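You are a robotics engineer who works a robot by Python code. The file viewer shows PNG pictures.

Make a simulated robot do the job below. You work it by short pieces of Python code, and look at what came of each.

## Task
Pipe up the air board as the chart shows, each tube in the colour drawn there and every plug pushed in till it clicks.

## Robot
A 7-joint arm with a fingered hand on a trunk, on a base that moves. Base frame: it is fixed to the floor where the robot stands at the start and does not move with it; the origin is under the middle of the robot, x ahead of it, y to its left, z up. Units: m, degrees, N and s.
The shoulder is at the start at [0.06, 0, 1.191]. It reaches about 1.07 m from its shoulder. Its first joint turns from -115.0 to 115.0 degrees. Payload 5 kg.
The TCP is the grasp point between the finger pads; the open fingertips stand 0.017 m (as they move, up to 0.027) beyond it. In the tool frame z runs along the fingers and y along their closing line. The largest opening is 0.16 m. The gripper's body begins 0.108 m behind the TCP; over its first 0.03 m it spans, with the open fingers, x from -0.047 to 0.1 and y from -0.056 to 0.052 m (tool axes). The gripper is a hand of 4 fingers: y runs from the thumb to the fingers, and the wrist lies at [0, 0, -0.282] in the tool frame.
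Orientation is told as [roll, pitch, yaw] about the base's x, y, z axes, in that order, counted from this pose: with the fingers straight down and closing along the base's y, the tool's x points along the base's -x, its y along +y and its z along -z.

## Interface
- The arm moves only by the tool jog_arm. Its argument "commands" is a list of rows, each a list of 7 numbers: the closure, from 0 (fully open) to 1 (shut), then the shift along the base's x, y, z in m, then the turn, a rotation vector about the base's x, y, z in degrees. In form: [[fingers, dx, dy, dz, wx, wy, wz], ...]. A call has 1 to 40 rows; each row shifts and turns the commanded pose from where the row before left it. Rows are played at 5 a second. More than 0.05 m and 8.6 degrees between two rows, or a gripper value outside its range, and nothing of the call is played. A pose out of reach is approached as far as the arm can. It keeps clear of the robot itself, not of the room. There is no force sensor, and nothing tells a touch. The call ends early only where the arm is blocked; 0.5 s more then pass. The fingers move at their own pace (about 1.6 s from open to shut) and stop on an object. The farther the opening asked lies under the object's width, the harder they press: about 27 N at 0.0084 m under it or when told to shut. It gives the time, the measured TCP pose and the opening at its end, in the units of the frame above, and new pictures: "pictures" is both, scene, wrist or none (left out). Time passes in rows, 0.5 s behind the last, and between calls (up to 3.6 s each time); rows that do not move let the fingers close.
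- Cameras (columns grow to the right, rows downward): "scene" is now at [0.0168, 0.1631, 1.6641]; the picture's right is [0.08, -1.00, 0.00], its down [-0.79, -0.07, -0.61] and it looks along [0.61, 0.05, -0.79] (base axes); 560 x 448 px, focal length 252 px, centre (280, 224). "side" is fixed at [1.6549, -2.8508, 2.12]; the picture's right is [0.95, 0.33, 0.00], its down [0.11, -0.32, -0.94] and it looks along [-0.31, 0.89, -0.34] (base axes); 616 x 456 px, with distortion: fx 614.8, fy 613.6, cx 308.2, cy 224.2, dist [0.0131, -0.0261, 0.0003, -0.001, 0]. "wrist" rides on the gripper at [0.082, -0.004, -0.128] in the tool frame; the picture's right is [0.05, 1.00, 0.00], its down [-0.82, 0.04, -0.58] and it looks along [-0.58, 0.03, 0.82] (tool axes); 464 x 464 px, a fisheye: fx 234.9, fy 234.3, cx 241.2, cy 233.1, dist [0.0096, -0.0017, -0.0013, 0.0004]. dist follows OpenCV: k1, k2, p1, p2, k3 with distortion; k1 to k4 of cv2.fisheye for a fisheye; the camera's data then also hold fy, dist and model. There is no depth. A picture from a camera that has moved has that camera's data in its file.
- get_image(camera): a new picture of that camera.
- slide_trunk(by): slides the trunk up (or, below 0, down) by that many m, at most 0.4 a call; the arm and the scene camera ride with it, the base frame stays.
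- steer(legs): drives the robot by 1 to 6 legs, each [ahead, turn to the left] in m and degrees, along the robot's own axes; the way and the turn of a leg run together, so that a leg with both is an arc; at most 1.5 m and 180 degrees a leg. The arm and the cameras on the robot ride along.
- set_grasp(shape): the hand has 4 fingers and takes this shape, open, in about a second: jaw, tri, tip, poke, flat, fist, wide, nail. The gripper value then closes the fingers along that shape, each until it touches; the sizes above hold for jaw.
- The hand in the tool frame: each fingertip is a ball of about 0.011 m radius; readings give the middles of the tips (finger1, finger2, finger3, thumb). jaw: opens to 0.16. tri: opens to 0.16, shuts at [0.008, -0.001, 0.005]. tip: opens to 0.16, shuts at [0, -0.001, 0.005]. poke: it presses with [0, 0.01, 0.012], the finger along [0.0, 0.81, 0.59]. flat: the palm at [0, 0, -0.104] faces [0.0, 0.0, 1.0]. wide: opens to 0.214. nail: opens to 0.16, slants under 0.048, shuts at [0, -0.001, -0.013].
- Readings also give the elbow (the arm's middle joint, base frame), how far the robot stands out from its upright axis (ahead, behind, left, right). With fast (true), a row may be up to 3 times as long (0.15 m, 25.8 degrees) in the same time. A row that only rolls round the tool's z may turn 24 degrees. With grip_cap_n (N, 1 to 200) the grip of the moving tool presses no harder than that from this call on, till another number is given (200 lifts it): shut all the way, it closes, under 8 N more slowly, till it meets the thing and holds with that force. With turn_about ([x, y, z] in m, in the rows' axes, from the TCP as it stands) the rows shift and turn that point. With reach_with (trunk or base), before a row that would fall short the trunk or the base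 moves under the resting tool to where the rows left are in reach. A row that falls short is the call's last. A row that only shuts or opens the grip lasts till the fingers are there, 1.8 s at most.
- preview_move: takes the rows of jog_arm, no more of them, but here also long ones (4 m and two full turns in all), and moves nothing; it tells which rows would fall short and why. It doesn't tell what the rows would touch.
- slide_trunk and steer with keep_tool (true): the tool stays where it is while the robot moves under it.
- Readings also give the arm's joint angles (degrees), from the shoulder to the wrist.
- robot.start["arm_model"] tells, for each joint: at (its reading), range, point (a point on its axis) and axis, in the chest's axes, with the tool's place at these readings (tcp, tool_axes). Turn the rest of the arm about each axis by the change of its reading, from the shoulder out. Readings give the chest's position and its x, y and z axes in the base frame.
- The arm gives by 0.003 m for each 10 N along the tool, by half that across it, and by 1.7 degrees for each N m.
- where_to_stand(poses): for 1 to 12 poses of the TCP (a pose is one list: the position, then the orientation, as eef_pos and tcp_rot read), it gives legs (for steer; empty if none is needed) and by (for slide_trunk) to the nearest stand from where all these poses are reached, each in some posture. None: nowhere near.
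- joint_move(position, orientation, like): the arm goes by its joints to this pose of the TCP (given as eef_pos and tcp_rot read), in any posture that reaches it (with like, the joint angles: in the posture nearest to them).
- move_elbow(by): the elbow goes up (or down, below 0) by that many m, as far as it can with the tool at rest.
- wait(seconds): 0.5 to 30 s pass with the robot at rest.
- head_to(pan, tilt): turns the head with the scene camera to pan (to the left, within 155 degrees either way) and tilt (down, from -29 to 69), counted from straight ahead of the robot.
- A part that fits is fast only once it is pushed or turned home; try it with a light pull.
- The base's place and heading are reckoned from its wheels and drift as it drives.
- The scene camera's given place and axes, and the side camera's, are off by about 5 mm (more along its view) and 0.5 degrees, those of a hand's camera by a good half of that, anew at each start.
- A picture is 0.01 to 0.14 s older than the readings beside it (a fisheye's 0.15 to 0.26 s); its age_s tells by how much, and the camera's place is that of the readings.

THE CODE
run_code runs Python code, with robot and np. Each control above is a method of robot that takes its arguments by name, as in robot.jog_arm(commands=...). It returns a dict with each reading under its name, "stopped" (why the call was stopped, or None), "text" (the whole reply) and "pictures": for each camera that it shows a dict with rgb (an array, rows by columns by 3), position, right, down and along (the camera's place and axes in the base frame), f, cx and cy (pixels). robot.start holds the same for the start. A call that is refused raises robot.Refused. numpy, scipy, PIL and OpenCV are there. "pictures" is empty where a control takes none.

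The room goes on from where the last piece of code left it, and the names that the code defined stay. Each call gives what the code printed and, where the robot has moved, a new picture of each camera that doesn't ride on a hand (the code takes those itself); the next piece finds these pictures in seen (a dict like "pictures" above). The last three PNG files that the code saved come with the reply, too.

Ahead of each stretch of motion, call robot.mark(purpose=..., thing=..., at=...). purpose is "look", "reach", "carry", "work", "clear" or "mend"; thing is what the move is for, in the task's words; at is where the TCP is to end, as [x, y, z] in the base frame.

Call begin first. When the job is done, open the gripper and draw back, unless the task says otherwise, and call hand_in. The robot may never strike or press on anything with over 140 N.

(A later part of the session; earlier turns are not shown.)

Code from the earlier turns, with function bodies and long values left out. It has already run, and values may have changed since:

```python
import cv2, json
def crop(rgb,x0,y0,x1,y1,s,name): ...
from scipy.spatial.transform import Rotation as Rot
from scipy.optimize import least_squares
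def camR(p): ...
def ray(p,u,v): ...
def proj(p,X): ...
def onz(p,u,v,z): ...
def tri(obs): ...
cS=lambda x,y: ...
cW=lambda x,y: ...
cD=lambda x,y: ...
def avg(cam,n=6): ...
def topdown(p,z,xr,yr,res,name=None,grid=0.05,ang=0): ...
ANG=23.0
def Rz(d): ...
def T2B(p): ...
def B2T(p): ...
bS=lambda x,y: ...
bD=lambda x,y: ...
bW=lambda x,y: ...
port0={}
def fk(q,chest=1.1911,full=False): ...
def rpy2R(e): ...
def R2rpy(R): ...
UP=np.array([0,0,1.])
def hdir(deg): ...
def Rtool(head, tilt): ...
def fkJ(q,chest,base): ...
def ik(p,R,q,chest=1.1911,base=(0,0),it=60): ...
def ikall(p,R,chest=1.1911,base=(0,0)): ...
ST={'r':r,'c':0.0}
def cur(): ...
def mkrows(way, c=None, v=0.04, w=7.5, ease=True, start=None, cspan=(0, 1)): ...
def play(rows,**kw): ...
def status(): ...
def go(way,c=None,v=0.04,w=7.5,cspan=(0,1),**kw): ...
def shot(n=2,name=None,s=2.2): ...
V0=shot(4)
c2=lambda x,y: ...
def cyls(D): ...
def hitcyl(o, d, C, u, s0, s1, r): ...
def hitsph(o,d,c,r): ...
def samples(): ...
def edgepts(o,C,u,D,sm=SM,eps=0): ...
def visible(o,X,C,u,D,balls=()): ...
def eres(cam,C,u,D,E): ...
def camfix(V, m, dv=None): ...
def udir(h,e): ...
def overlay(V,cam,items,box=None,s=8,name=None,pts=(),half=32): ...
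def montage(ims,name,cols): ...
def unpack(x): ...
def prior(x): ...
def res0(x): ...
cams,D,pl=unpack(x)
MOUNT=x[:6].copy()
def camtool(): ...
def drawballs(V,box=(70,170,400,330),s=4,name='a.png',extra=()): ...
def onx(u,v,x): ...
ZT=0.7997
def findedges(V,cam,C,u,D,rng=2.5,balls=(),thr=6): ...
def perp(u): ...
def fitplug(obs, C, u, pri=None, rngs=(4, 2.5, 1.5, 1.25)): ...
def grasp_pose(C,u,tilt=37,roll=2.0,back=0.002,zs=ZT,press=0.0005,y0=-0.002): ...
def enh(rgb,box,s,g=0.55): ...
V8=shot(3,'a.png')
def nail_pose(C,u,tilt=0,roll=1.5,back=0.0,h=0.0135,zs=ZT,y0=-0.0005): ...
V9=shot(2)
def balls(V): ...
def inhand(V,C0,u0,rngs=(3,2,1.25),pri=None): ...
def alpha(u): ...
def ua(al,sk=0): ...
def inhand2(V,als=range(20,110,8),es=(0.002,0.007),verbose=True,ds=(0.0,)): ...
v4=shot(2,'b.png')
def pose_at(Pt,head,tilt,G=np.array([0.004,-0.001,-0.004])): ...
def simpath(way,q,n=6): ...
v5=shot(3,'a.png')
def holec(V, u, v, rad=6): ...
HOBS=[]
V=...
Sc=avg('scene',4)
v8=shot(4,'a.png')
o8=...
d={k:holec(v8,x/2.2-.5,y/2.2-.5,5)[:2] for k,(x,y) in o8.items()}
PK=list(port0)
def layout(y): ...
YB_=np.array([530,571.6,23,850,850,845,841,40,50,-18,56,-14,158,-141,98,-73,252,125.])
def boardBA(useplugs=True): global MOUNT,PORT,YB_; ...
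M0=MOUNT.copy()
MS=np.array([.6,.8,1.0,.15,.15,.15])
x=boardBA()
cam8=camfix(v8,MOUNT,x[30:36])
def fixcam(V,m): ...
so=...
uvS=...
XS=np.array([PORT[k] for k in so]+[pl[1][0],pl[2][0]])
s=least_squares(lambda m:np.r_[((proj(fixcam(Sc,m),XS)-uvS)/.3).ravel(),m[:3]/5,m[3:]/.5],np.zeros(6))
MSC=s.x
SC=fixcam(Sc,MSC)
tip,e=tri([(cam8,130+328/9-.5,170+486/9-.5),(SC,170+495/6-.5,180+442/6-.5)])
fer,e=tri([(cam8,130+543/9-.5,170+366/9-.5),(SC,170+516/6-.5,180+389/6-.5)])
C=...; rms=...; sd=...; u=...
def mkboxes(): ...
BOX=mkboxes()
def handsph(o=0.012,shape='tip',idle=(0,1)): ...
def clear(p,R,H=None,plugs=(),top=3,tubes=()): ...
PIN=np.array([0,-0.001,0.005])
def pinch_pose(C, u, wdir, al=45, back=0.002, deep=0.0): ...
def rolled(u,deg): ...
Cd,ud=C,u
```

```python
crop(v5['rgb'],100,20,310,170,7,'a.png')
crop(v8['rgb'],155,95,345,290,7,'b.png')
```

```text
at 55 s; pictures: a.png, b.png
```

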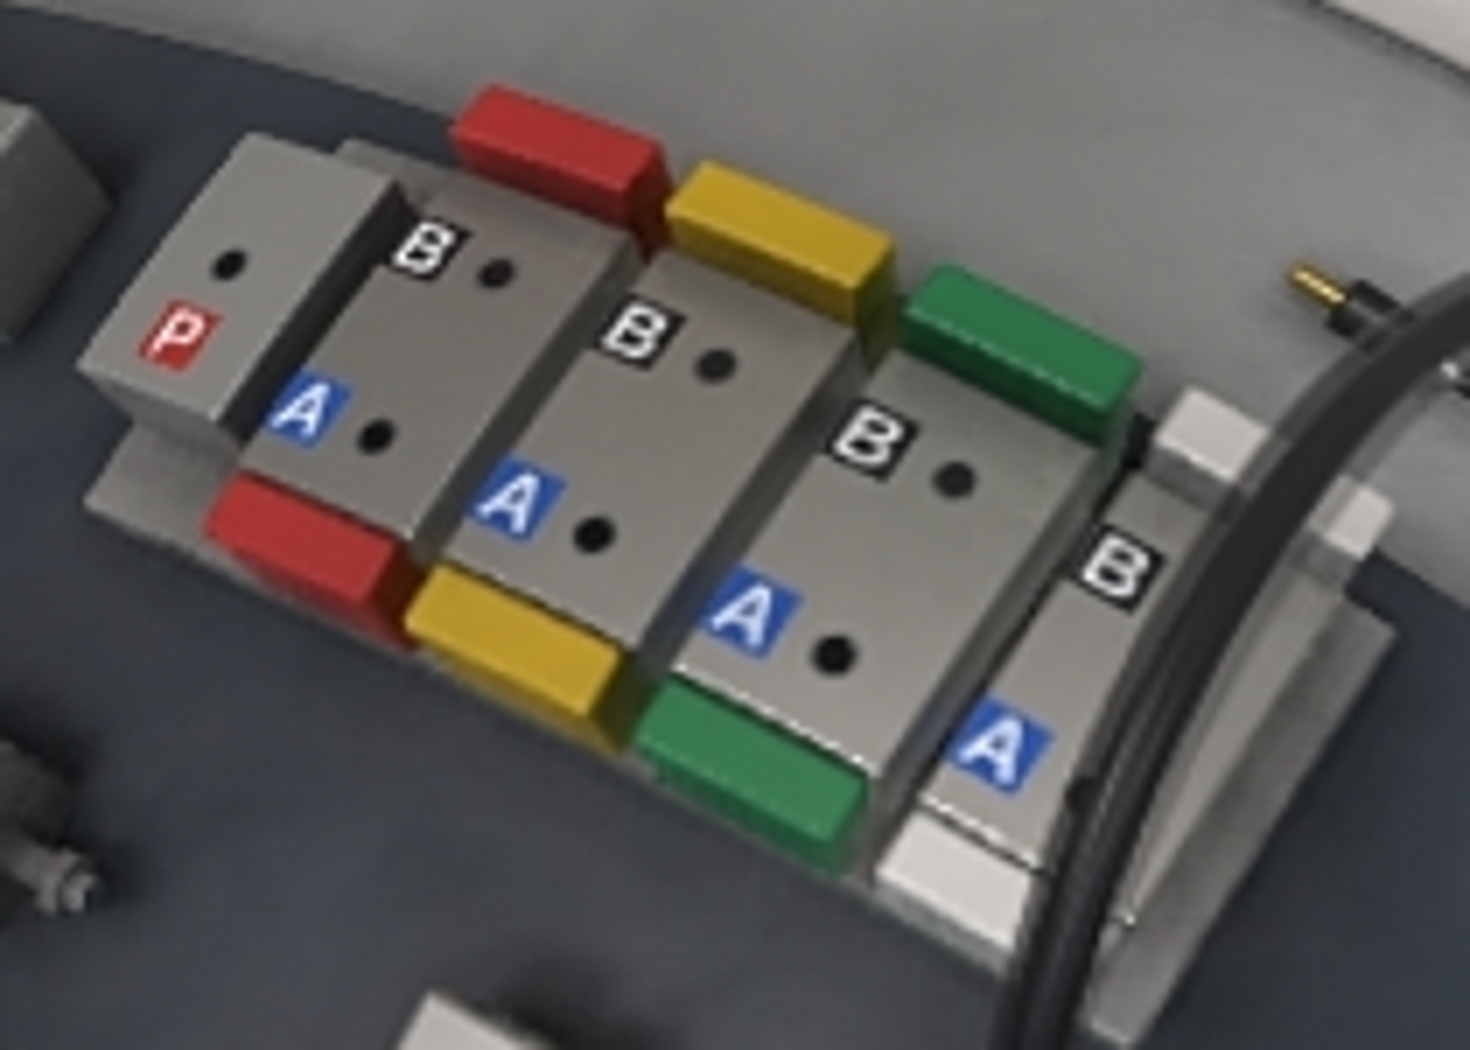

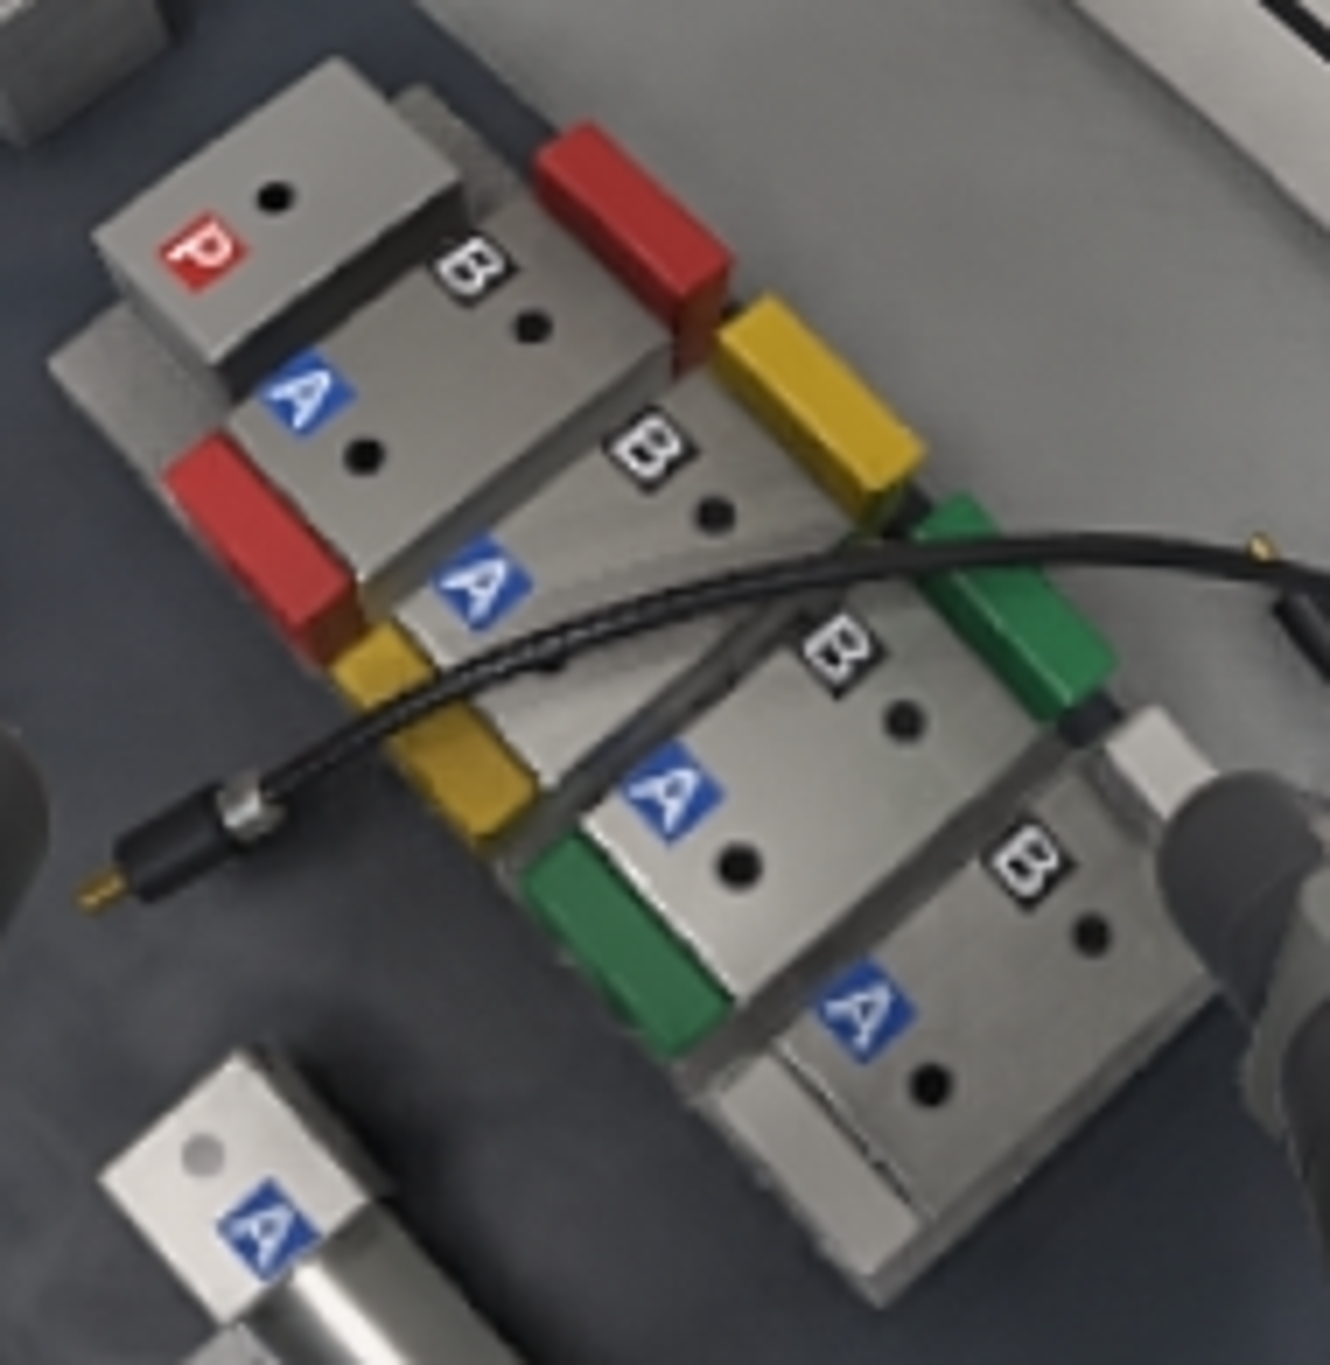

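```python
cam5=camfix(v5,MOUNT,x[24:30])
A5=lambda a,b:(cam5,100+a/7-.5,20+b/7-.5); A8=lambda a,b:(cam8,155+a/7-.5,95+b/7-.5)
for k,(p5,p8) in {'rcapR BL':((490,86),(590,121)),'rcapR FL':((449,128),(536,157)),'rcapR FR':((622,194),(681,296)),'rcapR BR':((660,146),(734,259)),'rcapY FR':((852,288),(866,493)),'rcapY BR':((895,240),(926,452)),'rcapG FR':((1103,415),(1060,706)),'rcapG BR':((1141,363),(1117,660)),
 'valveR BR':((630,235),(671,343)),'valveR FR':((411,541),(360,582)),'valveG FR':((875,778),(741,1003)),'fcapR FL':((205,524),(166,473)),'fcapR FR':((360,598),(296,634)),'fcapG FR':((826,840),(673,1058)),
 'Pblk FL':((78,365),(92,237)),'Pblk FR':((211,418),(211,366)),'Pblk BR':((398,178),(461,179)),'mani FL':((84,503),(47,364)),'mani FR':((1128,1044),(878,1305)),'doA BL':((432,993),(246,1049))}.items():
    X,e=tri([A5(*p5),A8(*p8)]); print(k,B2T(X),np.ravel(e))
for nm,p5,p8 in (('screwBL',(207,52),(367,138)),('knobtop',(150,78),(297,135))):
    X,e=tri([(cam5,p5[0]/2.2-.5,p5[1]/2.2-.5),(cam8,p8[0]/2.2-.5,p8[1]/2.2-.5)]); print(nm,B2T(X),np.ravel(e))
X,e=tri([(cam8,297/2.2-.5,135/2.2-.5),(SC,170+183/6-.5,180+243/6-.5)]); print('knob',B2T(X),np.ravel(e))
c0=camfix(V0,MOUNT,x[36:42]); X,e=tri([(cam5,510/2.2-.5,692/2.2-.5),(c0,200+888/5-.5,70+174/5-.5)]); print('screwFR',B2T(X),np.ravel(e))
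```

```text
rcapR BL [0.7406 0.337  0.8674] [ 0.1 -0.1 -0.1  0.1]
rcapR FL [0.7269 0.3352 0.871 ] [-0.1  0.1  0.1 -0.1]
rcapR FR [0.7299 0.2998 0.8645] [ 0. -0. -0.  0.]
rcapR BR [0.7408 0.2987 0.8674] [ 0.1 -0.1 -0.1  0. ]
rcapY FR [0.7287 0.2512 0.8674] [-0.3  0.4  0.4 -0.2]
rcapY BR [0.7414 0.2503 0.8681] [-0.  0.  0. -0.]
rcapG FR [0.7301 0.2029 0.8648] [-0.3  0.3  0.3 -0.2]
rcapG BR [0.7423 0.2025 0.867 ] [ 0.1 -0.1 -0.1  0. ]
valveR BR [0.7242 0.2951 0.8605] [-0.2  0.2  0.2 -0.1]
valveR FR [0.656  0.2977 0.8529] [-0.3  0.3  0.4 -0.2]
valveG FR [0.6566 0.2008 0.857 ] [ 0. -0. -0.  0.]
fcapR FL [0.6425 0.336  0.8557] [-0.2  0.1  0.2 -0.1]
fcapR FR [0.641  0.2941 0.8638] [-0.4  0.3  0.5 -0.2]
fcapG FR [0.6423 0.2013 0.8617] [-0.3  0.3  0.4 -0.1]
Pblk FL [0.6608 0.3855 0.8561] [-0.2  0.1  0.2 -0.1]
Pblk FR [0.6599 0.3438 0.8628] [-0.  0.  0. -0.]
Pblk BR [0.7199 0.348  0.8556] [-0.3  0.3  0.4 -0.2]
mani FL [0.6407 0.3877 0.825 ] [ 0. -0. -0.  0.]
mani FR [0.6436 0.1415 0.8297] [-0.3  0.2  0.3 -0.1]
doA BL [0.589  0.2492 0.8481] [ 0.1 -0.1 -0.2  0.1]
screwBL [0.748  0.5451 0.8102] [ 0.  -0.  -0.1  0. ]
knobtop [0.7245 0.6592 0.7639] [-1.1  0.9  1.4 -0.4]
knob [0.6891 0.5138 0.8813] [ 0. -0.  0.  0.]
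screwFR [0.4452 0.0645 0.8115] [-0.2  0.1 -0.2  0.2]
at 55 s; pictures: none, as the robot has not moved
```

```python
BOX['rcaps']=(0.728,0.7415,0.151,0.336,0.8675); BOX['fcaps']=(0.6418,0.656,0.151,0.336,0.8575); BOX['knob']=(0.674,0.708,0.497,0.531,0.887); BOX['mani']=(0.640,0.745,0.141,0.388,0.827)
for al in (45,50,55,60):
    for roll in (-10,-5,0,5,10):
        p,R=pinch_pose(Cd,ud,rolled(ud,roll),al,back=0.007); print(al,roll,clear(p,R,handsph(.022,idle=(0,)),top=4))
for k,th in (('RB',50),('RB',60),('RB',70),('RB',80)):
    p,R=pinch_pose(PORT[k]+[0,0,.011],-UP,hdir(203+th),47,back=0.008); print(k,th,clear(p,R,handsph(.010)))
```

```text
45 -10 [(-6.9, 'fcaps', 'f11'), (0.7, 'dobar', 'f30'), (2.1, 'valves', 'f11'), (5.4, 'doAh', 'f20')]
45 -5 [(-2.3, 'fcaps', 'f11'), (4.7, 'doAh', 'f20'), (7.8, 'valves', 'f11'), (11.5, 'dobar', 'f30')]
45 0 [(-3.1, 'fcaps', 'thk1'), (4.3, 'doAh', 'f20'), (8.3, 'valves', 'thk1'), (11.9, 'doBh', 'f10')]
45 5 [(-5.7, 'fcaps', 'thk1'), (4.4, 'doAh', 'f20'), (6.6, 'valves', 'thk1'), (12.1, 'doBh', 'f10')]
45 10 [(-7.6, 'fcaps', 'thk1'), (4.3, 'valves', 'th1'), (4.4, 'doAh', 'f20'), (14.6, 'plate', 'thn')]
50 -10 [(-3.6, 'fcaps', 'f11'), (-0.9, 'dobar', 'f30'), (5.1, 'doAh', 'f20'), (6.8, 'doBh', 'f30')]
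50 -5 [(-0.5, 'fcaps', 'f1k1'), (4.5, 'doAh', 'f20'), (9.9, 'dobar', 'f30'), (12.3, 'valves', 'thk1')]
50 0 [(-1.0, 'fcaps', 'thk1'), (4.1, 'doAh', 'f20'), (10.2, 'valves', 'thk1'), (11.9, 'doBh', 'f10')]
50 5 [(-3.7, 'fcaps', 'thk1'), (4.2, 'doAh', 'f20'), (8.3, 'valves', 'thk1'), (13.7, 'doBh', 'f10')]
50 10 [(-5.9, 'fcaps', 'thk1'), (4.5, 'doAh', 'f20'), (6.8, 'valves', 'thk1'), (14.4, 'plate', 'thn')]
55 -10 [(-2.7, 'dobar', 'f30'), (-1.2, 'fcaps', 'f1k1'), (4.8, 'doAh', 'f20'), (7.0, 'doBh', 'f30')]
55 -5 [(1.7, 'fcaps', 'f1k1'), (4.2, 'doAh', 'f20'), (8.0, 'dobar', 'f30'), (13.9, 'doBh', 'f30')]
55 0 [(1.0, 'fcaps', 'thk1'), (3.8, 'doAh', 'f20'), (12.1, 'doBh', 'f10'), (12.1, 'valves', 'thk1')]
55 5 [(-1.7, 'fcaps', 'thk1'), (4.0, 'doAh', 'f20'), (10.1, 'valves', 'thk1'), (15.1, 'dobar', 'f20')]
55 10 [(-4.1, 'fcaps', 'thk1'), (4.5, 'doAh', 'f20'), (8.5, 'valves', 'thk1'), (14.4, 'plate', 'thn')]
60 -10 [(-4.7, 'dobar', 'f30'), (1.0, 'fcaps', 'f1k1'), (4.0, 'doAh', 'f2k1'), (7.4, 'doBh', 'f30')]
60 -5 [(3.9, 'doAh', 'f20'), (5.0, 'fcaps', 'f1k1'), (6.2, 'dobar', 'f30'), (13.1, 'doBh', 'f10')]
60 0 [(3.0, 'fcaps', 'thk1'), (3.6, 'doAh', 'f20'), (12.5, 'doBh', 'f10'), (13.6, 'dobar', 'f20')]
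60 5 [(0.2, 'fcaps', 'thk1'), (3.7, 'doAh', 'f20'), (12.0, 'valves', 'thk1'), (14.8, 'dobar', 'f20')]
60 10 [(-2.2, 'fcaps', 'thk1'), (4.4, 'doAh', 'f20'), (10.3, 'valves', 'thk1'), (14.5, 'plate', 'thn')]
RB 50 [(-6.0, 'rcaps', 'f3k1'), (4.0, 'valves', 'thn'), (15.5, 'Pblock', 'thn')]
RB 60 [(-1.3, 'rcaps', 'f20'), (4.0, 'valves', 'thn'), (17.4, 'Pblock', 'thn')]
RB 70 [(-1.8, 'rcaps', 'f20'), (4.0, 'valves', 'thn'), (18.9, 'Pblock', 'thn')]
RB 80 [(-2.0, 'rcaps', 'f20'), (4.0, 'valves', 'thn'), (21.0, 'Pblock', 'thn')]
at 55 s; pictures: none, as the robot has not moved
```

```python
pg,Rg=pinch_pose(Cd,ud,rolled(ud,-2),53,back=0.007)
way=[(pg+[0,0,0.075],Rg),(pg+[0,0,0.03],Rg)]
rows=mkrows(way,c=0.85,v=0.035,w=7); print(len(rows)); t=robot.preview_move(commands=rows)['text']; print(t.split('\n')[0])
def pathclear(rows,H=None,**kw):
    p,R=ST['cmd']; best=None
    for i,row in enumerate(rows):
        p=p+row[1:4]; R=Rot.from_rotvec(np.radians(row[4:7])).as_matrix()@R; c=clear(p,R,H or handsph(max(0.16*(1-row[0]),.01)),top=1,**kw)[0]
        if best is None or c[0]<best[0][0]: best=(c,i)
    return best
print(pathclear(rows))
if t.startswith('every'):
    play(rows); status()
    v9=shot(3,'a.png'); cam9=camfix(v9,MOUNT)
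    C,u,sd,rms,n=fitplug([(v8,cam8,()),(v9,cam9,())],Cd,ud,rngs=(5,3,2,1.25)); print(B2T(C),B2T(u),sd,rms)
    montage([overlay(v8,cam8,[(C,u)]),overlay(v9,cam9,[(C,u)])],'b.png',2)
```

```text
15
every row is in reach
((15.8, 'fcaps', 'f10'), 14)
t 58.8 tcp [0.4532 0.4966 0.8799] T [0.6112 0.28   0.8799] rot [-2.0, -20.7, -171.0] open 0.0278 | meas-cmd mm [ 0.1 -0.9 -1.3] deg [-0.04 -0.07 -0.16] q [-39.1, 53.7, -21.4, 84.8, 13.4, 76.6, 85.2]
[0.6031 0.2856 0.8419] [-0.9482  0.203  -0.2443] [0.189  0.1005 0.3313 0.4837 0.9951] 0.67566055293113
at 59 s; pictures: scene, side, a.png, b.png
```

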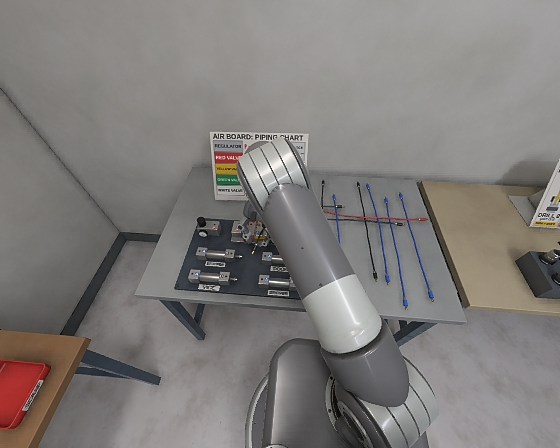

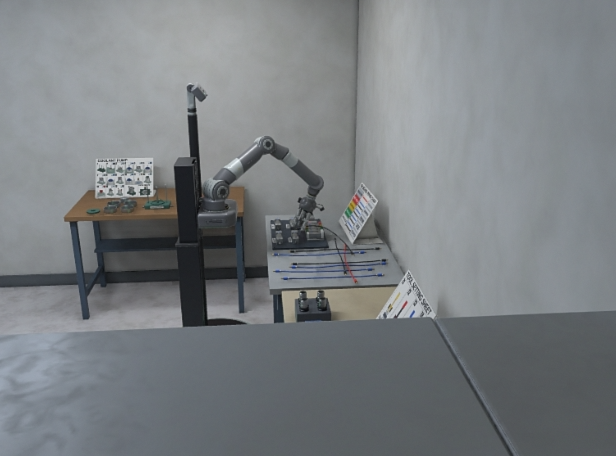

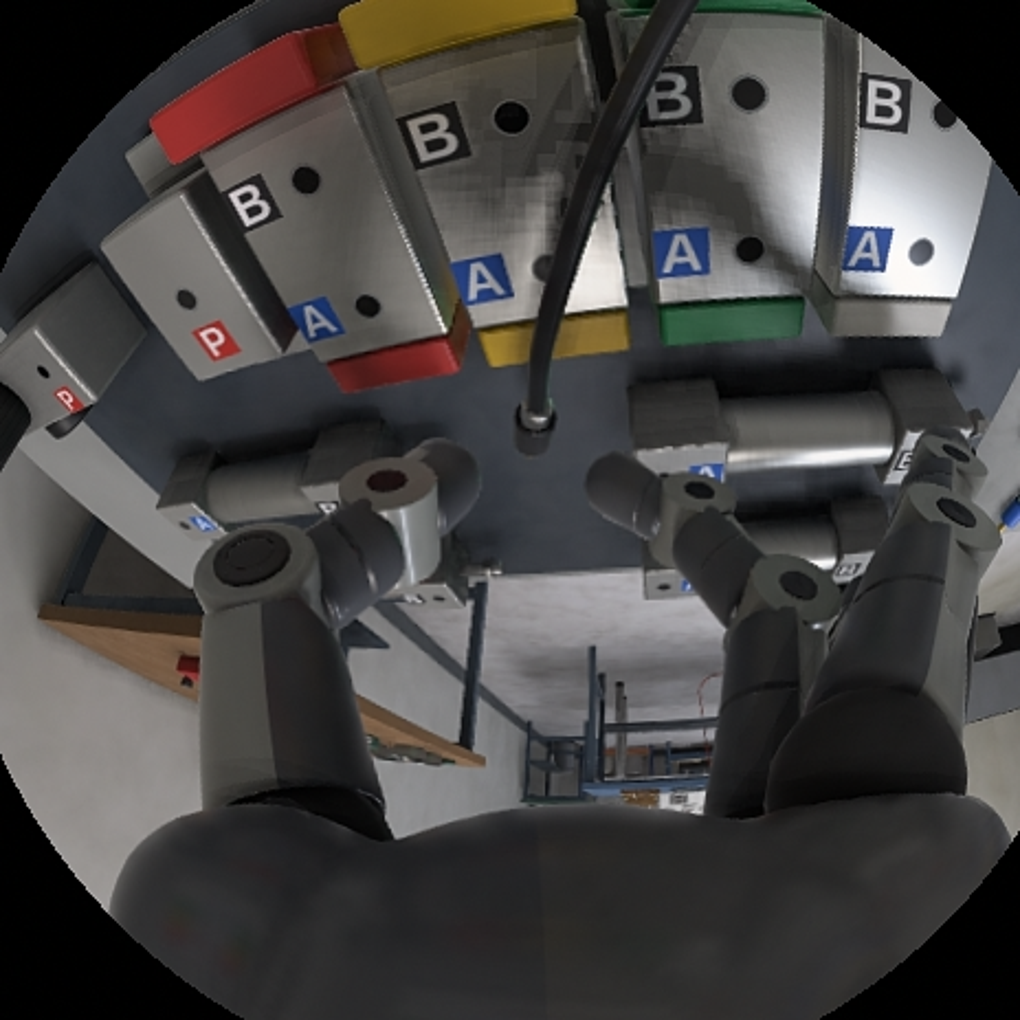

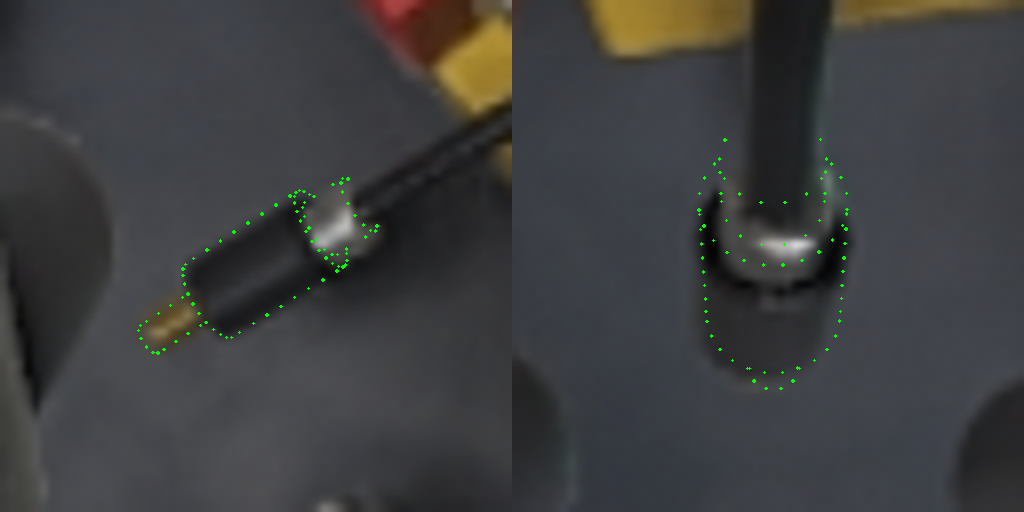

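```python
def holefit(V,cam,X,r0=0.003,rng=3.0):
    # fit the projected disc's rim; returns centre px, radius (m), rms, n
    f=V.setdefault('g32',V['rgb'].astype(np.float32).mean(2)); a=np.linspace(0,2*np.pi,32,endpoint=False); D=np.c_[np.cos(a),np.sin(a),0*a]; X=np.array(X,float); r=r0
    for rg in (rng,1.5,1.0):
        uv=proj(cam,X+r*D); c=proj(cam,X); tg=np.roll(uv,-1,0)-np.roll(uv,1,0); n=np.c_[tg[:,1],-tg[:,0]]; n/=np.linalg.norm(n,axis=1)[:,None]; n*=np.sign(((uv-c)*n).sum(1))[:,None]
        ts=np.arange(-rg-.75,rg+.76,.25); P=(uv[:,None]+ts[None,:,None]*n[:,None]).astype(np.float32); pr=cv2.remap(f,P[...,0],P[...,1],cv2.INTER_CUBIC)
        g=pr[:,4:]-pr[:,:-4]; tc=ts[2:-2]; j=g.argmax(1); ok=(j>0)&(j<len(tc)-1); j=np.clip(j,1,len(tc)-2); I=np.arange(32); A,B,Cc=g[I,j-1],g[I,j],g[I,j+1]
        off=tc[j]+.25*np.clip(.5*(A-Cc)/np.minimum(A-2*B+Cc,-1e-6),-1,1); ok&=B>max(4,.3*np.median(B))
        if ok.sum()<12: return None
        m=uv+off[:,None]*n
        s=least_squares(lambda y:((proj(cam,X+np.r_[y[:2],0]*1e-3+y[2]*1e-3*D[ok])-m[ok])*n[ok]).sum(1),[0,0,r*1e3],loss='cauchy',f_scale=.2); X=X+np.r_[s.x[:2],0]*1e-3; r=s.x[2]*1e-3
        if not 0.0015<r<0.005: return None
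    return proj(cam,X),r,float(np.sqrt(np.mean(s.fun**2))),int(ok.sum())
o9={'RB':(306,180),'RA':(367,306),'YB':(511,117),'GB':(749,93),'GA':(750,249),'WA':(921,251),'P':(186,299),'regP':(43,371),'stA':(184,524),'viB':(437,597),'grA':(661,587)}
d={}
for k,(x_,y_) in o9.items():
    h=holefit(v9,cam9,onz(cam9,x_/2.2-.5,y_/2.2-.5,PORT[k][2]))
    if h: d[k]=tuple(h[0]); print(k,np.round(h[0],2),np.round(h[1]*1e3,2),round(h[2],2),h[3],np.round(h[0]-proj(cam9,PORT[k]),1))
HOBS.append((v9,{k:v for k,v in d.items() if k not in ('stA','viB','grA')}))
x=boardBA()
for k in PK: print(k,B2T(PORT[k]),end='; ')
ims=[]
for V_,j in ((V,2),(V,3),(V9,2),(V9,3),(V8,2),(V8,3)):
    cam=camfix(V_,MOUNT); c,u_,sd,rms,n=fitplug([(V_,cam,())],*pl[j]); ims.append(overlay(V_,cam,[(c,u_)],half=45,s=5))
montage(ims,'a.png',3)
```

```text
RB [138.68  81.6 ] 3.46 0.12 32 [-3.   1.3]
RA [166.87 138.89] 3.41 0.17 32 [-2.8  0.5]
YB [232.25  53.11] 3.44 0.15 32 [-4.3  0.7]
GB [340.14  42.3 ] 3.48 0.15 32 [-4.3 -0.5]
GA [340.67 113.11] 3.44 0.11 32 [-3.5 -0.6]
WA [418.71 114.33] 3.96 0.11 32 [-2.5 -1.2]
P [ 84.36 135.85] 3.51 0.13 32 [-1.8  2.9]
regP [ 19.19 168.78] 3.36 0.06 32 [-1.   3.9]
stA [ 83.65 238.81] 3.47 0.15 32 [-0.2 -0. ]
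viB [199.09 271.94] 3.14 0.16 32 [-1.6 -0.3]
grA [301.71 266.61] 3.3 0.14 32 [-0.7 -0.6]
mount [-2.34 -1.05  0.35 -0.12 -0.05 -0.06] rms 0.9834585673830516
[ 529.1  567.4   23.5  856.9  856.7  856.9  847.5   38.1   48.2  -17.2   53.3  -14.3  147.  -137.6   95.1  -72.8  250.7  123.3]
[0.6 0.9 0.1 1.  1.1 1.1 1.1 0.2 0.2 0.1 0.3 0.2 0.7 0.4 0.3 0.4 0.7 0.4]
regP [0.6931 0.4624 0.8569]; P [0.691  0.3686 0.8567]; RB [0.7087 0.3155 0.8569]; RA [0.6706 0.3152 0.8569]; YB [0.7092 0.2673 0.8569]; YA [0.6711 0.267  0.8569]; GB [0.7096 0.2192 0.8569]; GA [0.6715 0.2188 0.8569]; WB [0.7101 0.171  0.8569]; WA [0.672  0.1707 0.8569]; stA [0.5695 0.4921 0.8475]; stB [0.5706 0.3688 0.8475]; viA [0.4744 0.4912 0.8475]; viB [0.4755 0.368  0.8475]; doA [0.5718 0.2414 0.8475]; doB [0.573  0.1182 0.8475]; grA [0.4767 0.2405 0.8475]; grB [0.4779 0.1173 0.8475];
at 59 s; pictures: a.png
```

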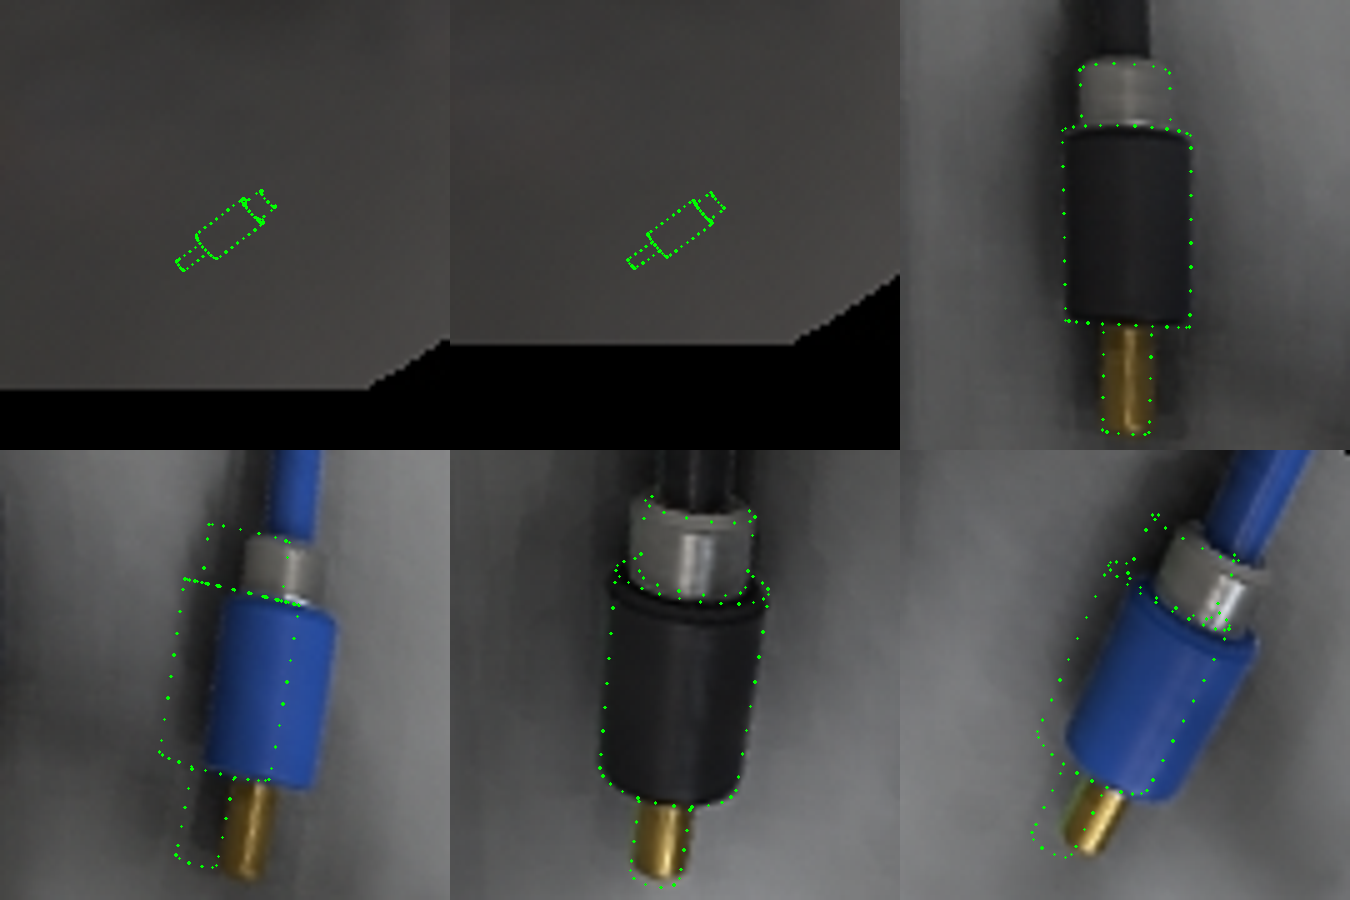

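```python
DIM=dict(rt=0.0027,lt=0.0135,rb=0.0068,lb=0.0217,rf=0.0050,lf=0.0072)
def samples():
    L=[]
    for k,n in ((0,5),(1,8),(2,2)):
        for sg in (-1,1):
            for f in (np.arange(n)+.5)/n: L.append((k,0,sg,f))
    for k,e,n in ((0,1,10),(1,0,24),(1,1,24),(2,0,12),(2,1,18),(3,1,12)):
        for f in (np.arange(n)+.5)/n: L.append((k,1,e,f))
    return np.array(L)
SM=samples(); edgepts.__defaults__=(SM,0)
def cyls(D):
    h=D['lb']/2
    return [(h,h+D['lt']-0.001,D['rt']),(-h,h,D['rb']),(-h-D['lf'],-h,D['rf']),(-h-D['lf']-0.03,-h-D['lf'],0.0032)]
_vis=visible
def visible(o,X,C,u,D,balls=()):
    v=_vis(o,X,C,u,D,balls)
    if len(X)==len(SM) and (o-C)@u<0:
        # near-side rims of the rear faces are soft chamfers: leave them out
        w=o-C; w=w-(w@u)*u; w/=np.linalg.norm(w); near=((X-C)@w)/np.maximum(np.linalg.norm(np.cross(X-C,u),axis=1),1e-9)
        v&=~((SM[:,1]==1)&(SM[:,2]==0)&(SM[:,0]>=1)&(near>0.15))
    return v
CT=camtool()
cam8=camfix(v8,MOUNT,x[30:36]); cam9=camfix(v9,MOUNT,x[48:54]); print(x[48:54])
u0=T2B([-0.915,0.24,-0.32]); u0/=np.linalg.norm(u0)
C,u,sd,rms,n=fitplug([(v8,cam8,()),(v9,cam9,())],Cd,u0,rngs=(4,3,2,1.25)); print(B2T(C),B2T(u),sd,rms)
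montage([overlay(v8,cam8,[(C,u)],half=24,s=12),overlay(v9,cam9,[(C,u)],half=24,s=12)],'b.png',2)
print('tcp by vision',cam9['position']-(camR(cam9).T@camR(CT))@CT['position'],'cmd',ST['cmd'][0])
```

```text
[ 0.3704 -0.4004 -0.0601 -0.0243 -0.0076 -0.1111]
[0.6036 0.2855 0.8438] [-0.8897  0.2593 -0.3757] [0.1946 0.0846 0.2627 0.407  0.6619] 0.48961524037942494
tcp by vision [0.453  0.4971 0.878 ] cmd [0.4531 0.4975 0.8812]
at 59 s; pictures: b.png
```

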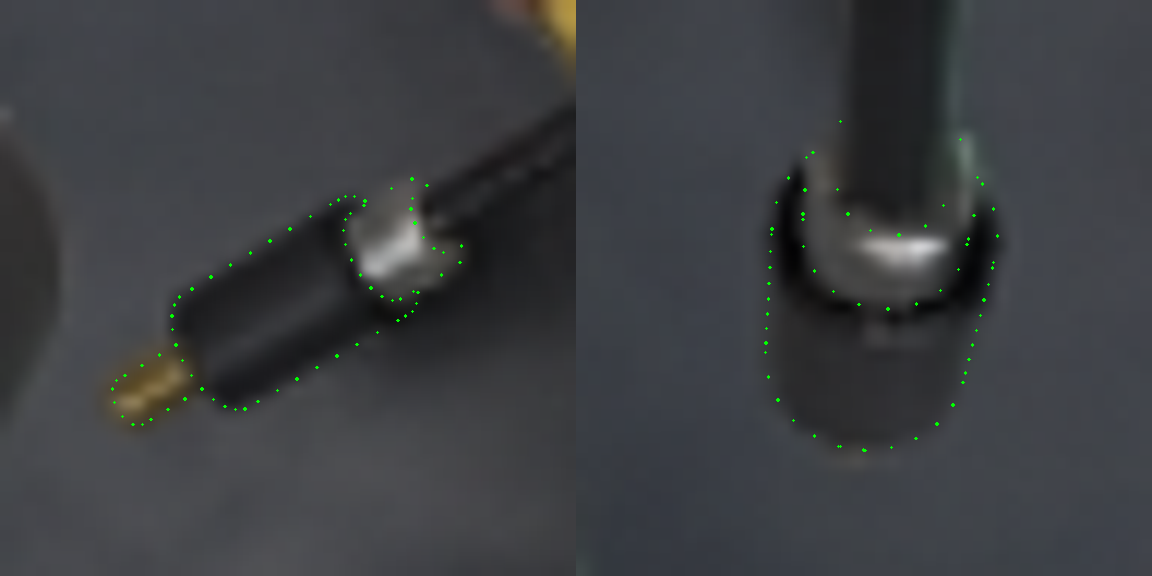

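```python
def tcp_from(cam):
    R=camR(cam).T@camR(CT); return cam['position']-R@CT['position'],R
def tocmd(p,R,act):
    pc,Rc=ST['cmd']; return p+(pc-act[0]),(Rc@act[1].T)@R
Cd,ud=C,u
for al in (46,50,53):
    pg,Rg=pinch_pose(Cd,ud,rolled(ud,-2),al,back=0.007); print(al,clear(pg,Rg,handsph(.024,idle=(0,)),top=4))
pg,Rg=pinch_pose(Cd,ud,rolled(ud,-2),48,back=0.007)
act=tcp_from(cam9); pc,Rc=tocmd(pg,Rg,act)
go([(pc+[0,0,.012],Rc),(pc,Rc)],v=0.012,w=4); print(ST['r']['fingertips'])
v10=shot(2); Rv=Rg; c0=(Cd-pg)@Rg; u0=ud@Rg
Ch,uh,sd,rms,n=inhand(v10,c0,u0,rngs=(4,2.5,1.25),pri=lambda c,v:np.r_[(c-c0)/.002,(v-u0)/.03]); print(c0,u0,'->',Ch,uh,alpha(uh),sd)
montage([enh(v10['rgb'],(190,170,290,260),7),overlay(v10,CT,[(Ch,uh)],box=(190,170,290,260),s=7,pts=[PIN])],'a.png',2)
```

```text
46 [(0.4, 'fcaps', 'thk1'), (3.3, 'doAh', 'f20'), (10.9, 'doBh', 'f10'), (11.2, 'valves', 'thk1')]
50 [(2.0, 'fcaps', 'thk1'), (3.1, 'doAh', 'f20'), (10.6, 'doBh', 'f10'), (12.8, 'valves', 'thk1')]
53 [(3.0, 'doAh', 'f20'), (3.2, 'fcaps', 'thk1'), (10.5, 'doBh', 'f10'), (12.7, 'dobar', 'f20')]
t 60.0 tcp [0.4524 0.4983 0.8524] T [0.6111 0.2819 0.8524] rot [-1.8, -20.0, -171.5] open 0.0244 | meas-cmd mm [-0.1 -0.5 -1.9] deg [-0.13  0.05  0.11] q [-39.2, 56.2, -21.1, 84.5, 15.5, 73.5, 86.1]
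[[0.0299, 0.1233, -0.0127], [0.0, 0.0219, 0.0055], [-0.0306, 0.1211, -0.0119], [0.0002, -0.0254, 0.004]]
[-0.0052 -0.001   0.0097] [-0.7431 -0.      0.6691] -> [-0.0052 -0.001   0.0116] [-0.7225  0.002   0.6914] 46.26106080150332 [0.8304 0.1469 1.2299 0.65   0.8161]
at 60 s; pictures: scene, side, a.png
```

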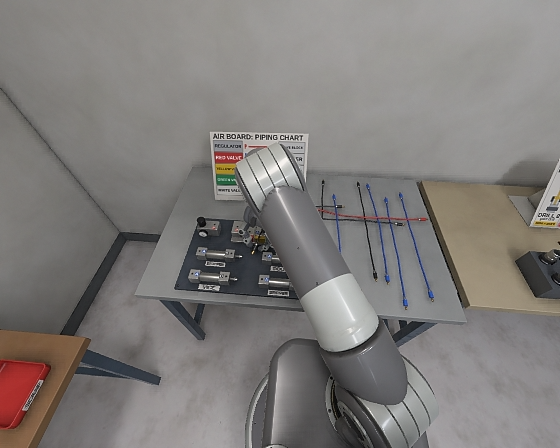

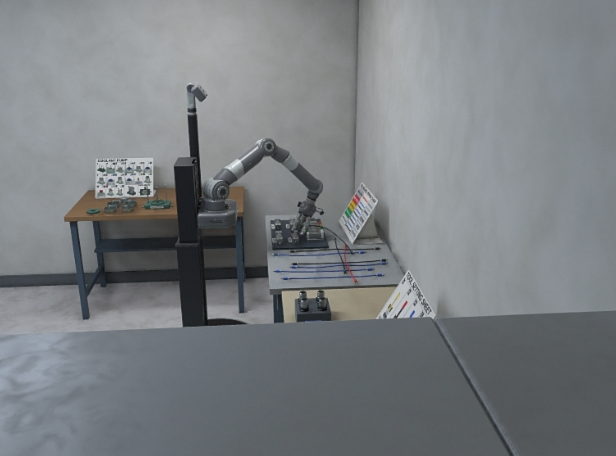

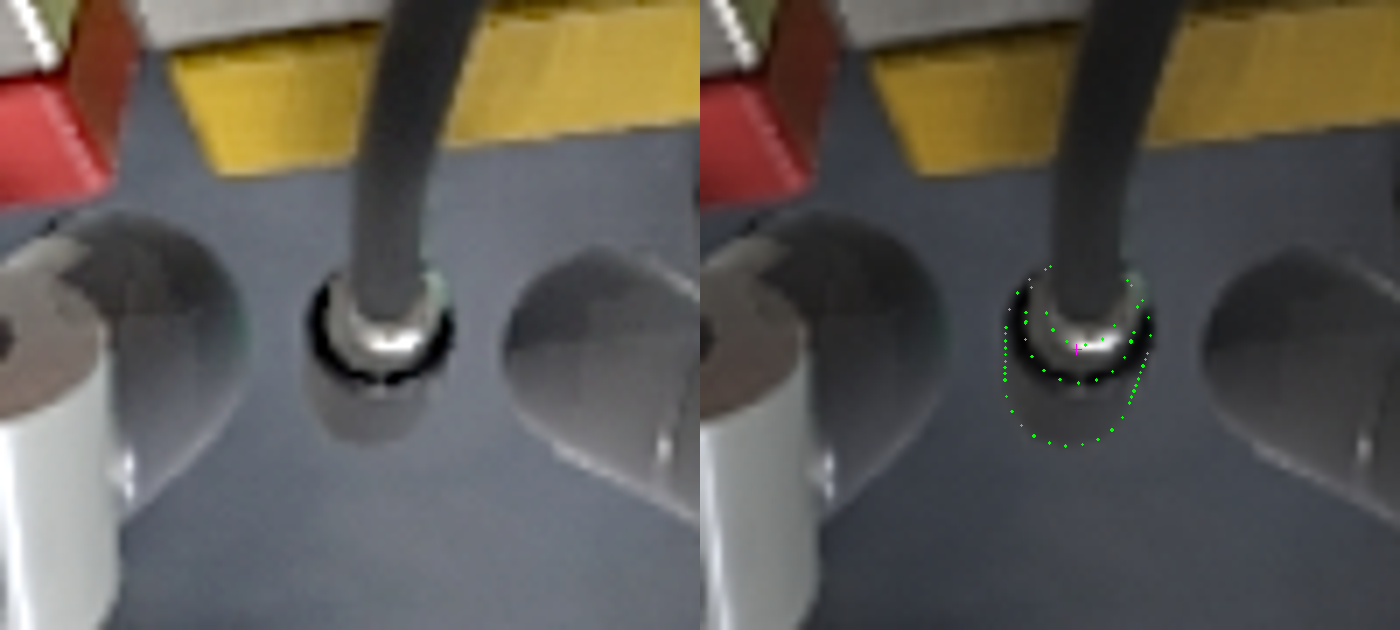

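```python
p,R=ST['cmd']
rows=[[1.0,0,0,0,0,0,0]]; ST['c']=1.0
rows+=mkrows([(p+[0,0,.035],R)],v=0.012)
play(rows,grip_cap_n=200); status(); print(ST['r']['fingertips'])
v11=shot(2)
Ch,uh,sd,rms,n=inhand(v11,c0,u0,rngs=(3,2,1.25),pri=lambda c,v:np.r_[(c-c0)/.002,(v-u0)/.05]); print(Ch,uh,alpha(uh),sd)
montage([enh(v11['rgb'],(190,170,290,260),7),overlay(v11,CT,[(Ch,uh)],box=(190,170,290,260),s=7,pts=[PIN])],'a.png',2)
```

```text
t 61.9 tcp [0.4519 0.4982 0.8883] T [0.6106 0.282  0.8883] rot [-1.8, -20.0, -171.5] open 0.0109 | meas-cmd mm [-0.6 -0.6 -1. ] deg [-0.13  0.05  0.11] q [-39.8, 52.6, -22.0, 85.4, 13.1, 76.5, 86.3]
[[0.0302, 0.1003, 0.0034], [0.0, 0.0152, 0.0049], [-0.0299, 0.1026, 0.0018], [0.0002, -0.0148, 0.0025]]
[-0.0056 -0.0002  0.0093] [-0.7595 -0.0385  0.6494] 49.46721586632679 [1.0957 0.4114 1.5646 1.3312 1.1286]
at 62 s; pictures: scene, side, a.png
```

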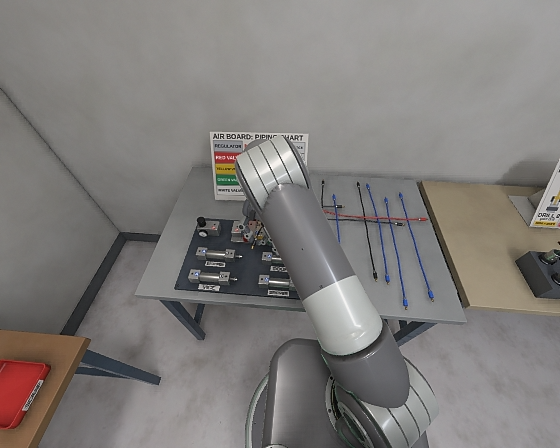

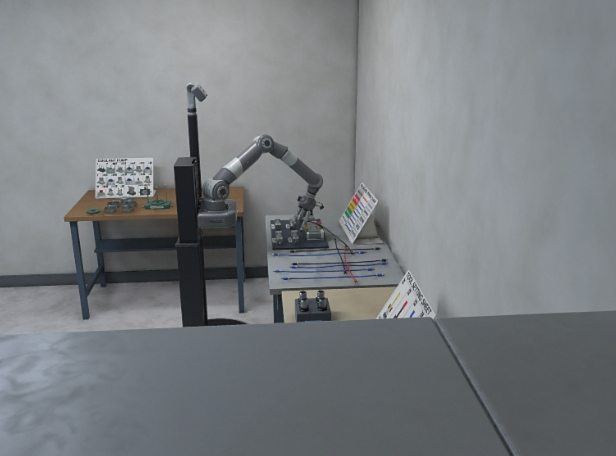

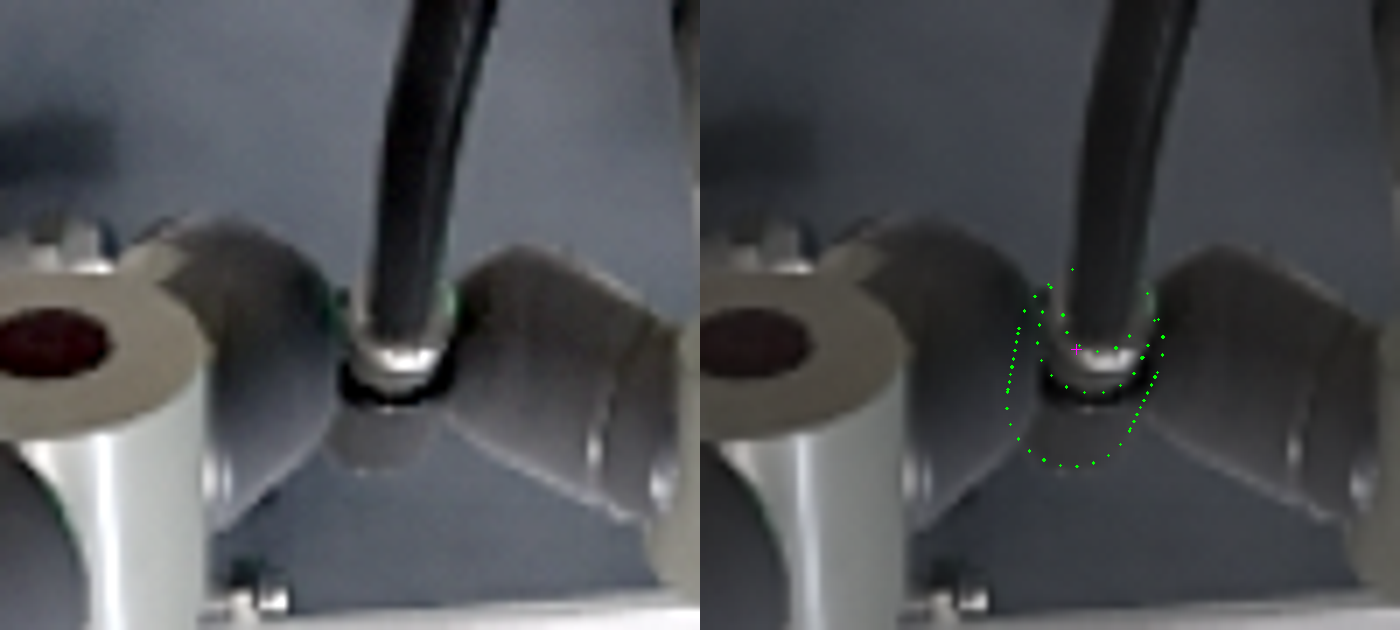

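```python
def plug_pose(Pc,th,Ch,uh,tiltvec=None):
    # tool pose that stands the held plug upright with its body's middle at Pc and the wrist on side th
    w=hdir(203+th); n=np.array([0,0,-1.])-(-uh[2])*uh; n/=np.linalg.norm(n)   # toward the wrist, perp. to the plug, tool frame
    A=np.stack([uh,n,np.cross(uh,n)],1); B=np.stack([-UP,w,np.cross(-UP,w)],1); R=B@A.T
    return Pc-R@Ch,R
LP=DIM['lb']/2+DIM['lt']
robot.mark(purpose='carry',thing='black tube to red valve B',at=list(map(float,PORT['RB']+[0,0,0.024])))
ph,Rh=plug_pose(PORT['RB']+[0,0,LP+0.03],62,Ch,uh)
way=[pose_at([0.63,0.285,0.93],205,0,Ch),pose_at([0.675,0.295,0.94],238,-27,Ch),(ph,Rh)]
rows=mkrows(way,v=0.03,w=6); print(len(rows),pathclear(rows)); t=robot.preview_move(commands=rows)['text']; print(t.split('\n')[0])
if t.startswith('every'):
    play(rows); status(); print(ST['r']['fingertips'])
    v12=shot(3,'a.png')
    h12=inhand(v12,Ch,uh,rngs=(4,2.5,1.25),pri=lambda c,v:np.r_[(c-Ch)/.003,(v-uh)/.2]); print(h12,alpha(h12[1]))
    montage([enh(v12['rgb'],(190,170,290,290),7),overlay(v12,CT,[h12[:2]],box=(190,170,290,290),s=7,pts=[PIN])],'b.png',2)
```

```text
19 ((18.8, 'fcaps', 'f10'), 0)
every row is in reach
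t 66.3 tcp [0.529  0.5633 0.9222] T [0.707  0.3118 0.9222] rot [3.7, 49.4, -90.3] open 0.011 | meas-cmd mm [ 0.2 -0.6  0.6] deg [-0.02 -0.2   0.  ] q [25.9, 60.3, 52.4, 112.6, -2.7, -6.1, 27.1]
[[0.0298, 0.0939, 0.0046], [0.0, 0.0152, 0.0049], [-0.0298, 0.0937, 0.005], [0.0002, -0.0148, 0.0025]]
(array([-0.0073, -0.0005,  0.0103]), array([-0.8152, -0.1177,  0.5671]), array([1.5821, 0.2539, 2.2513, 0.8333, 0.8771]), np.float64(0.43558629288244344), 38) 55.17872538233987
at 67 s; pictures: scene, side, a.png, b.png
```

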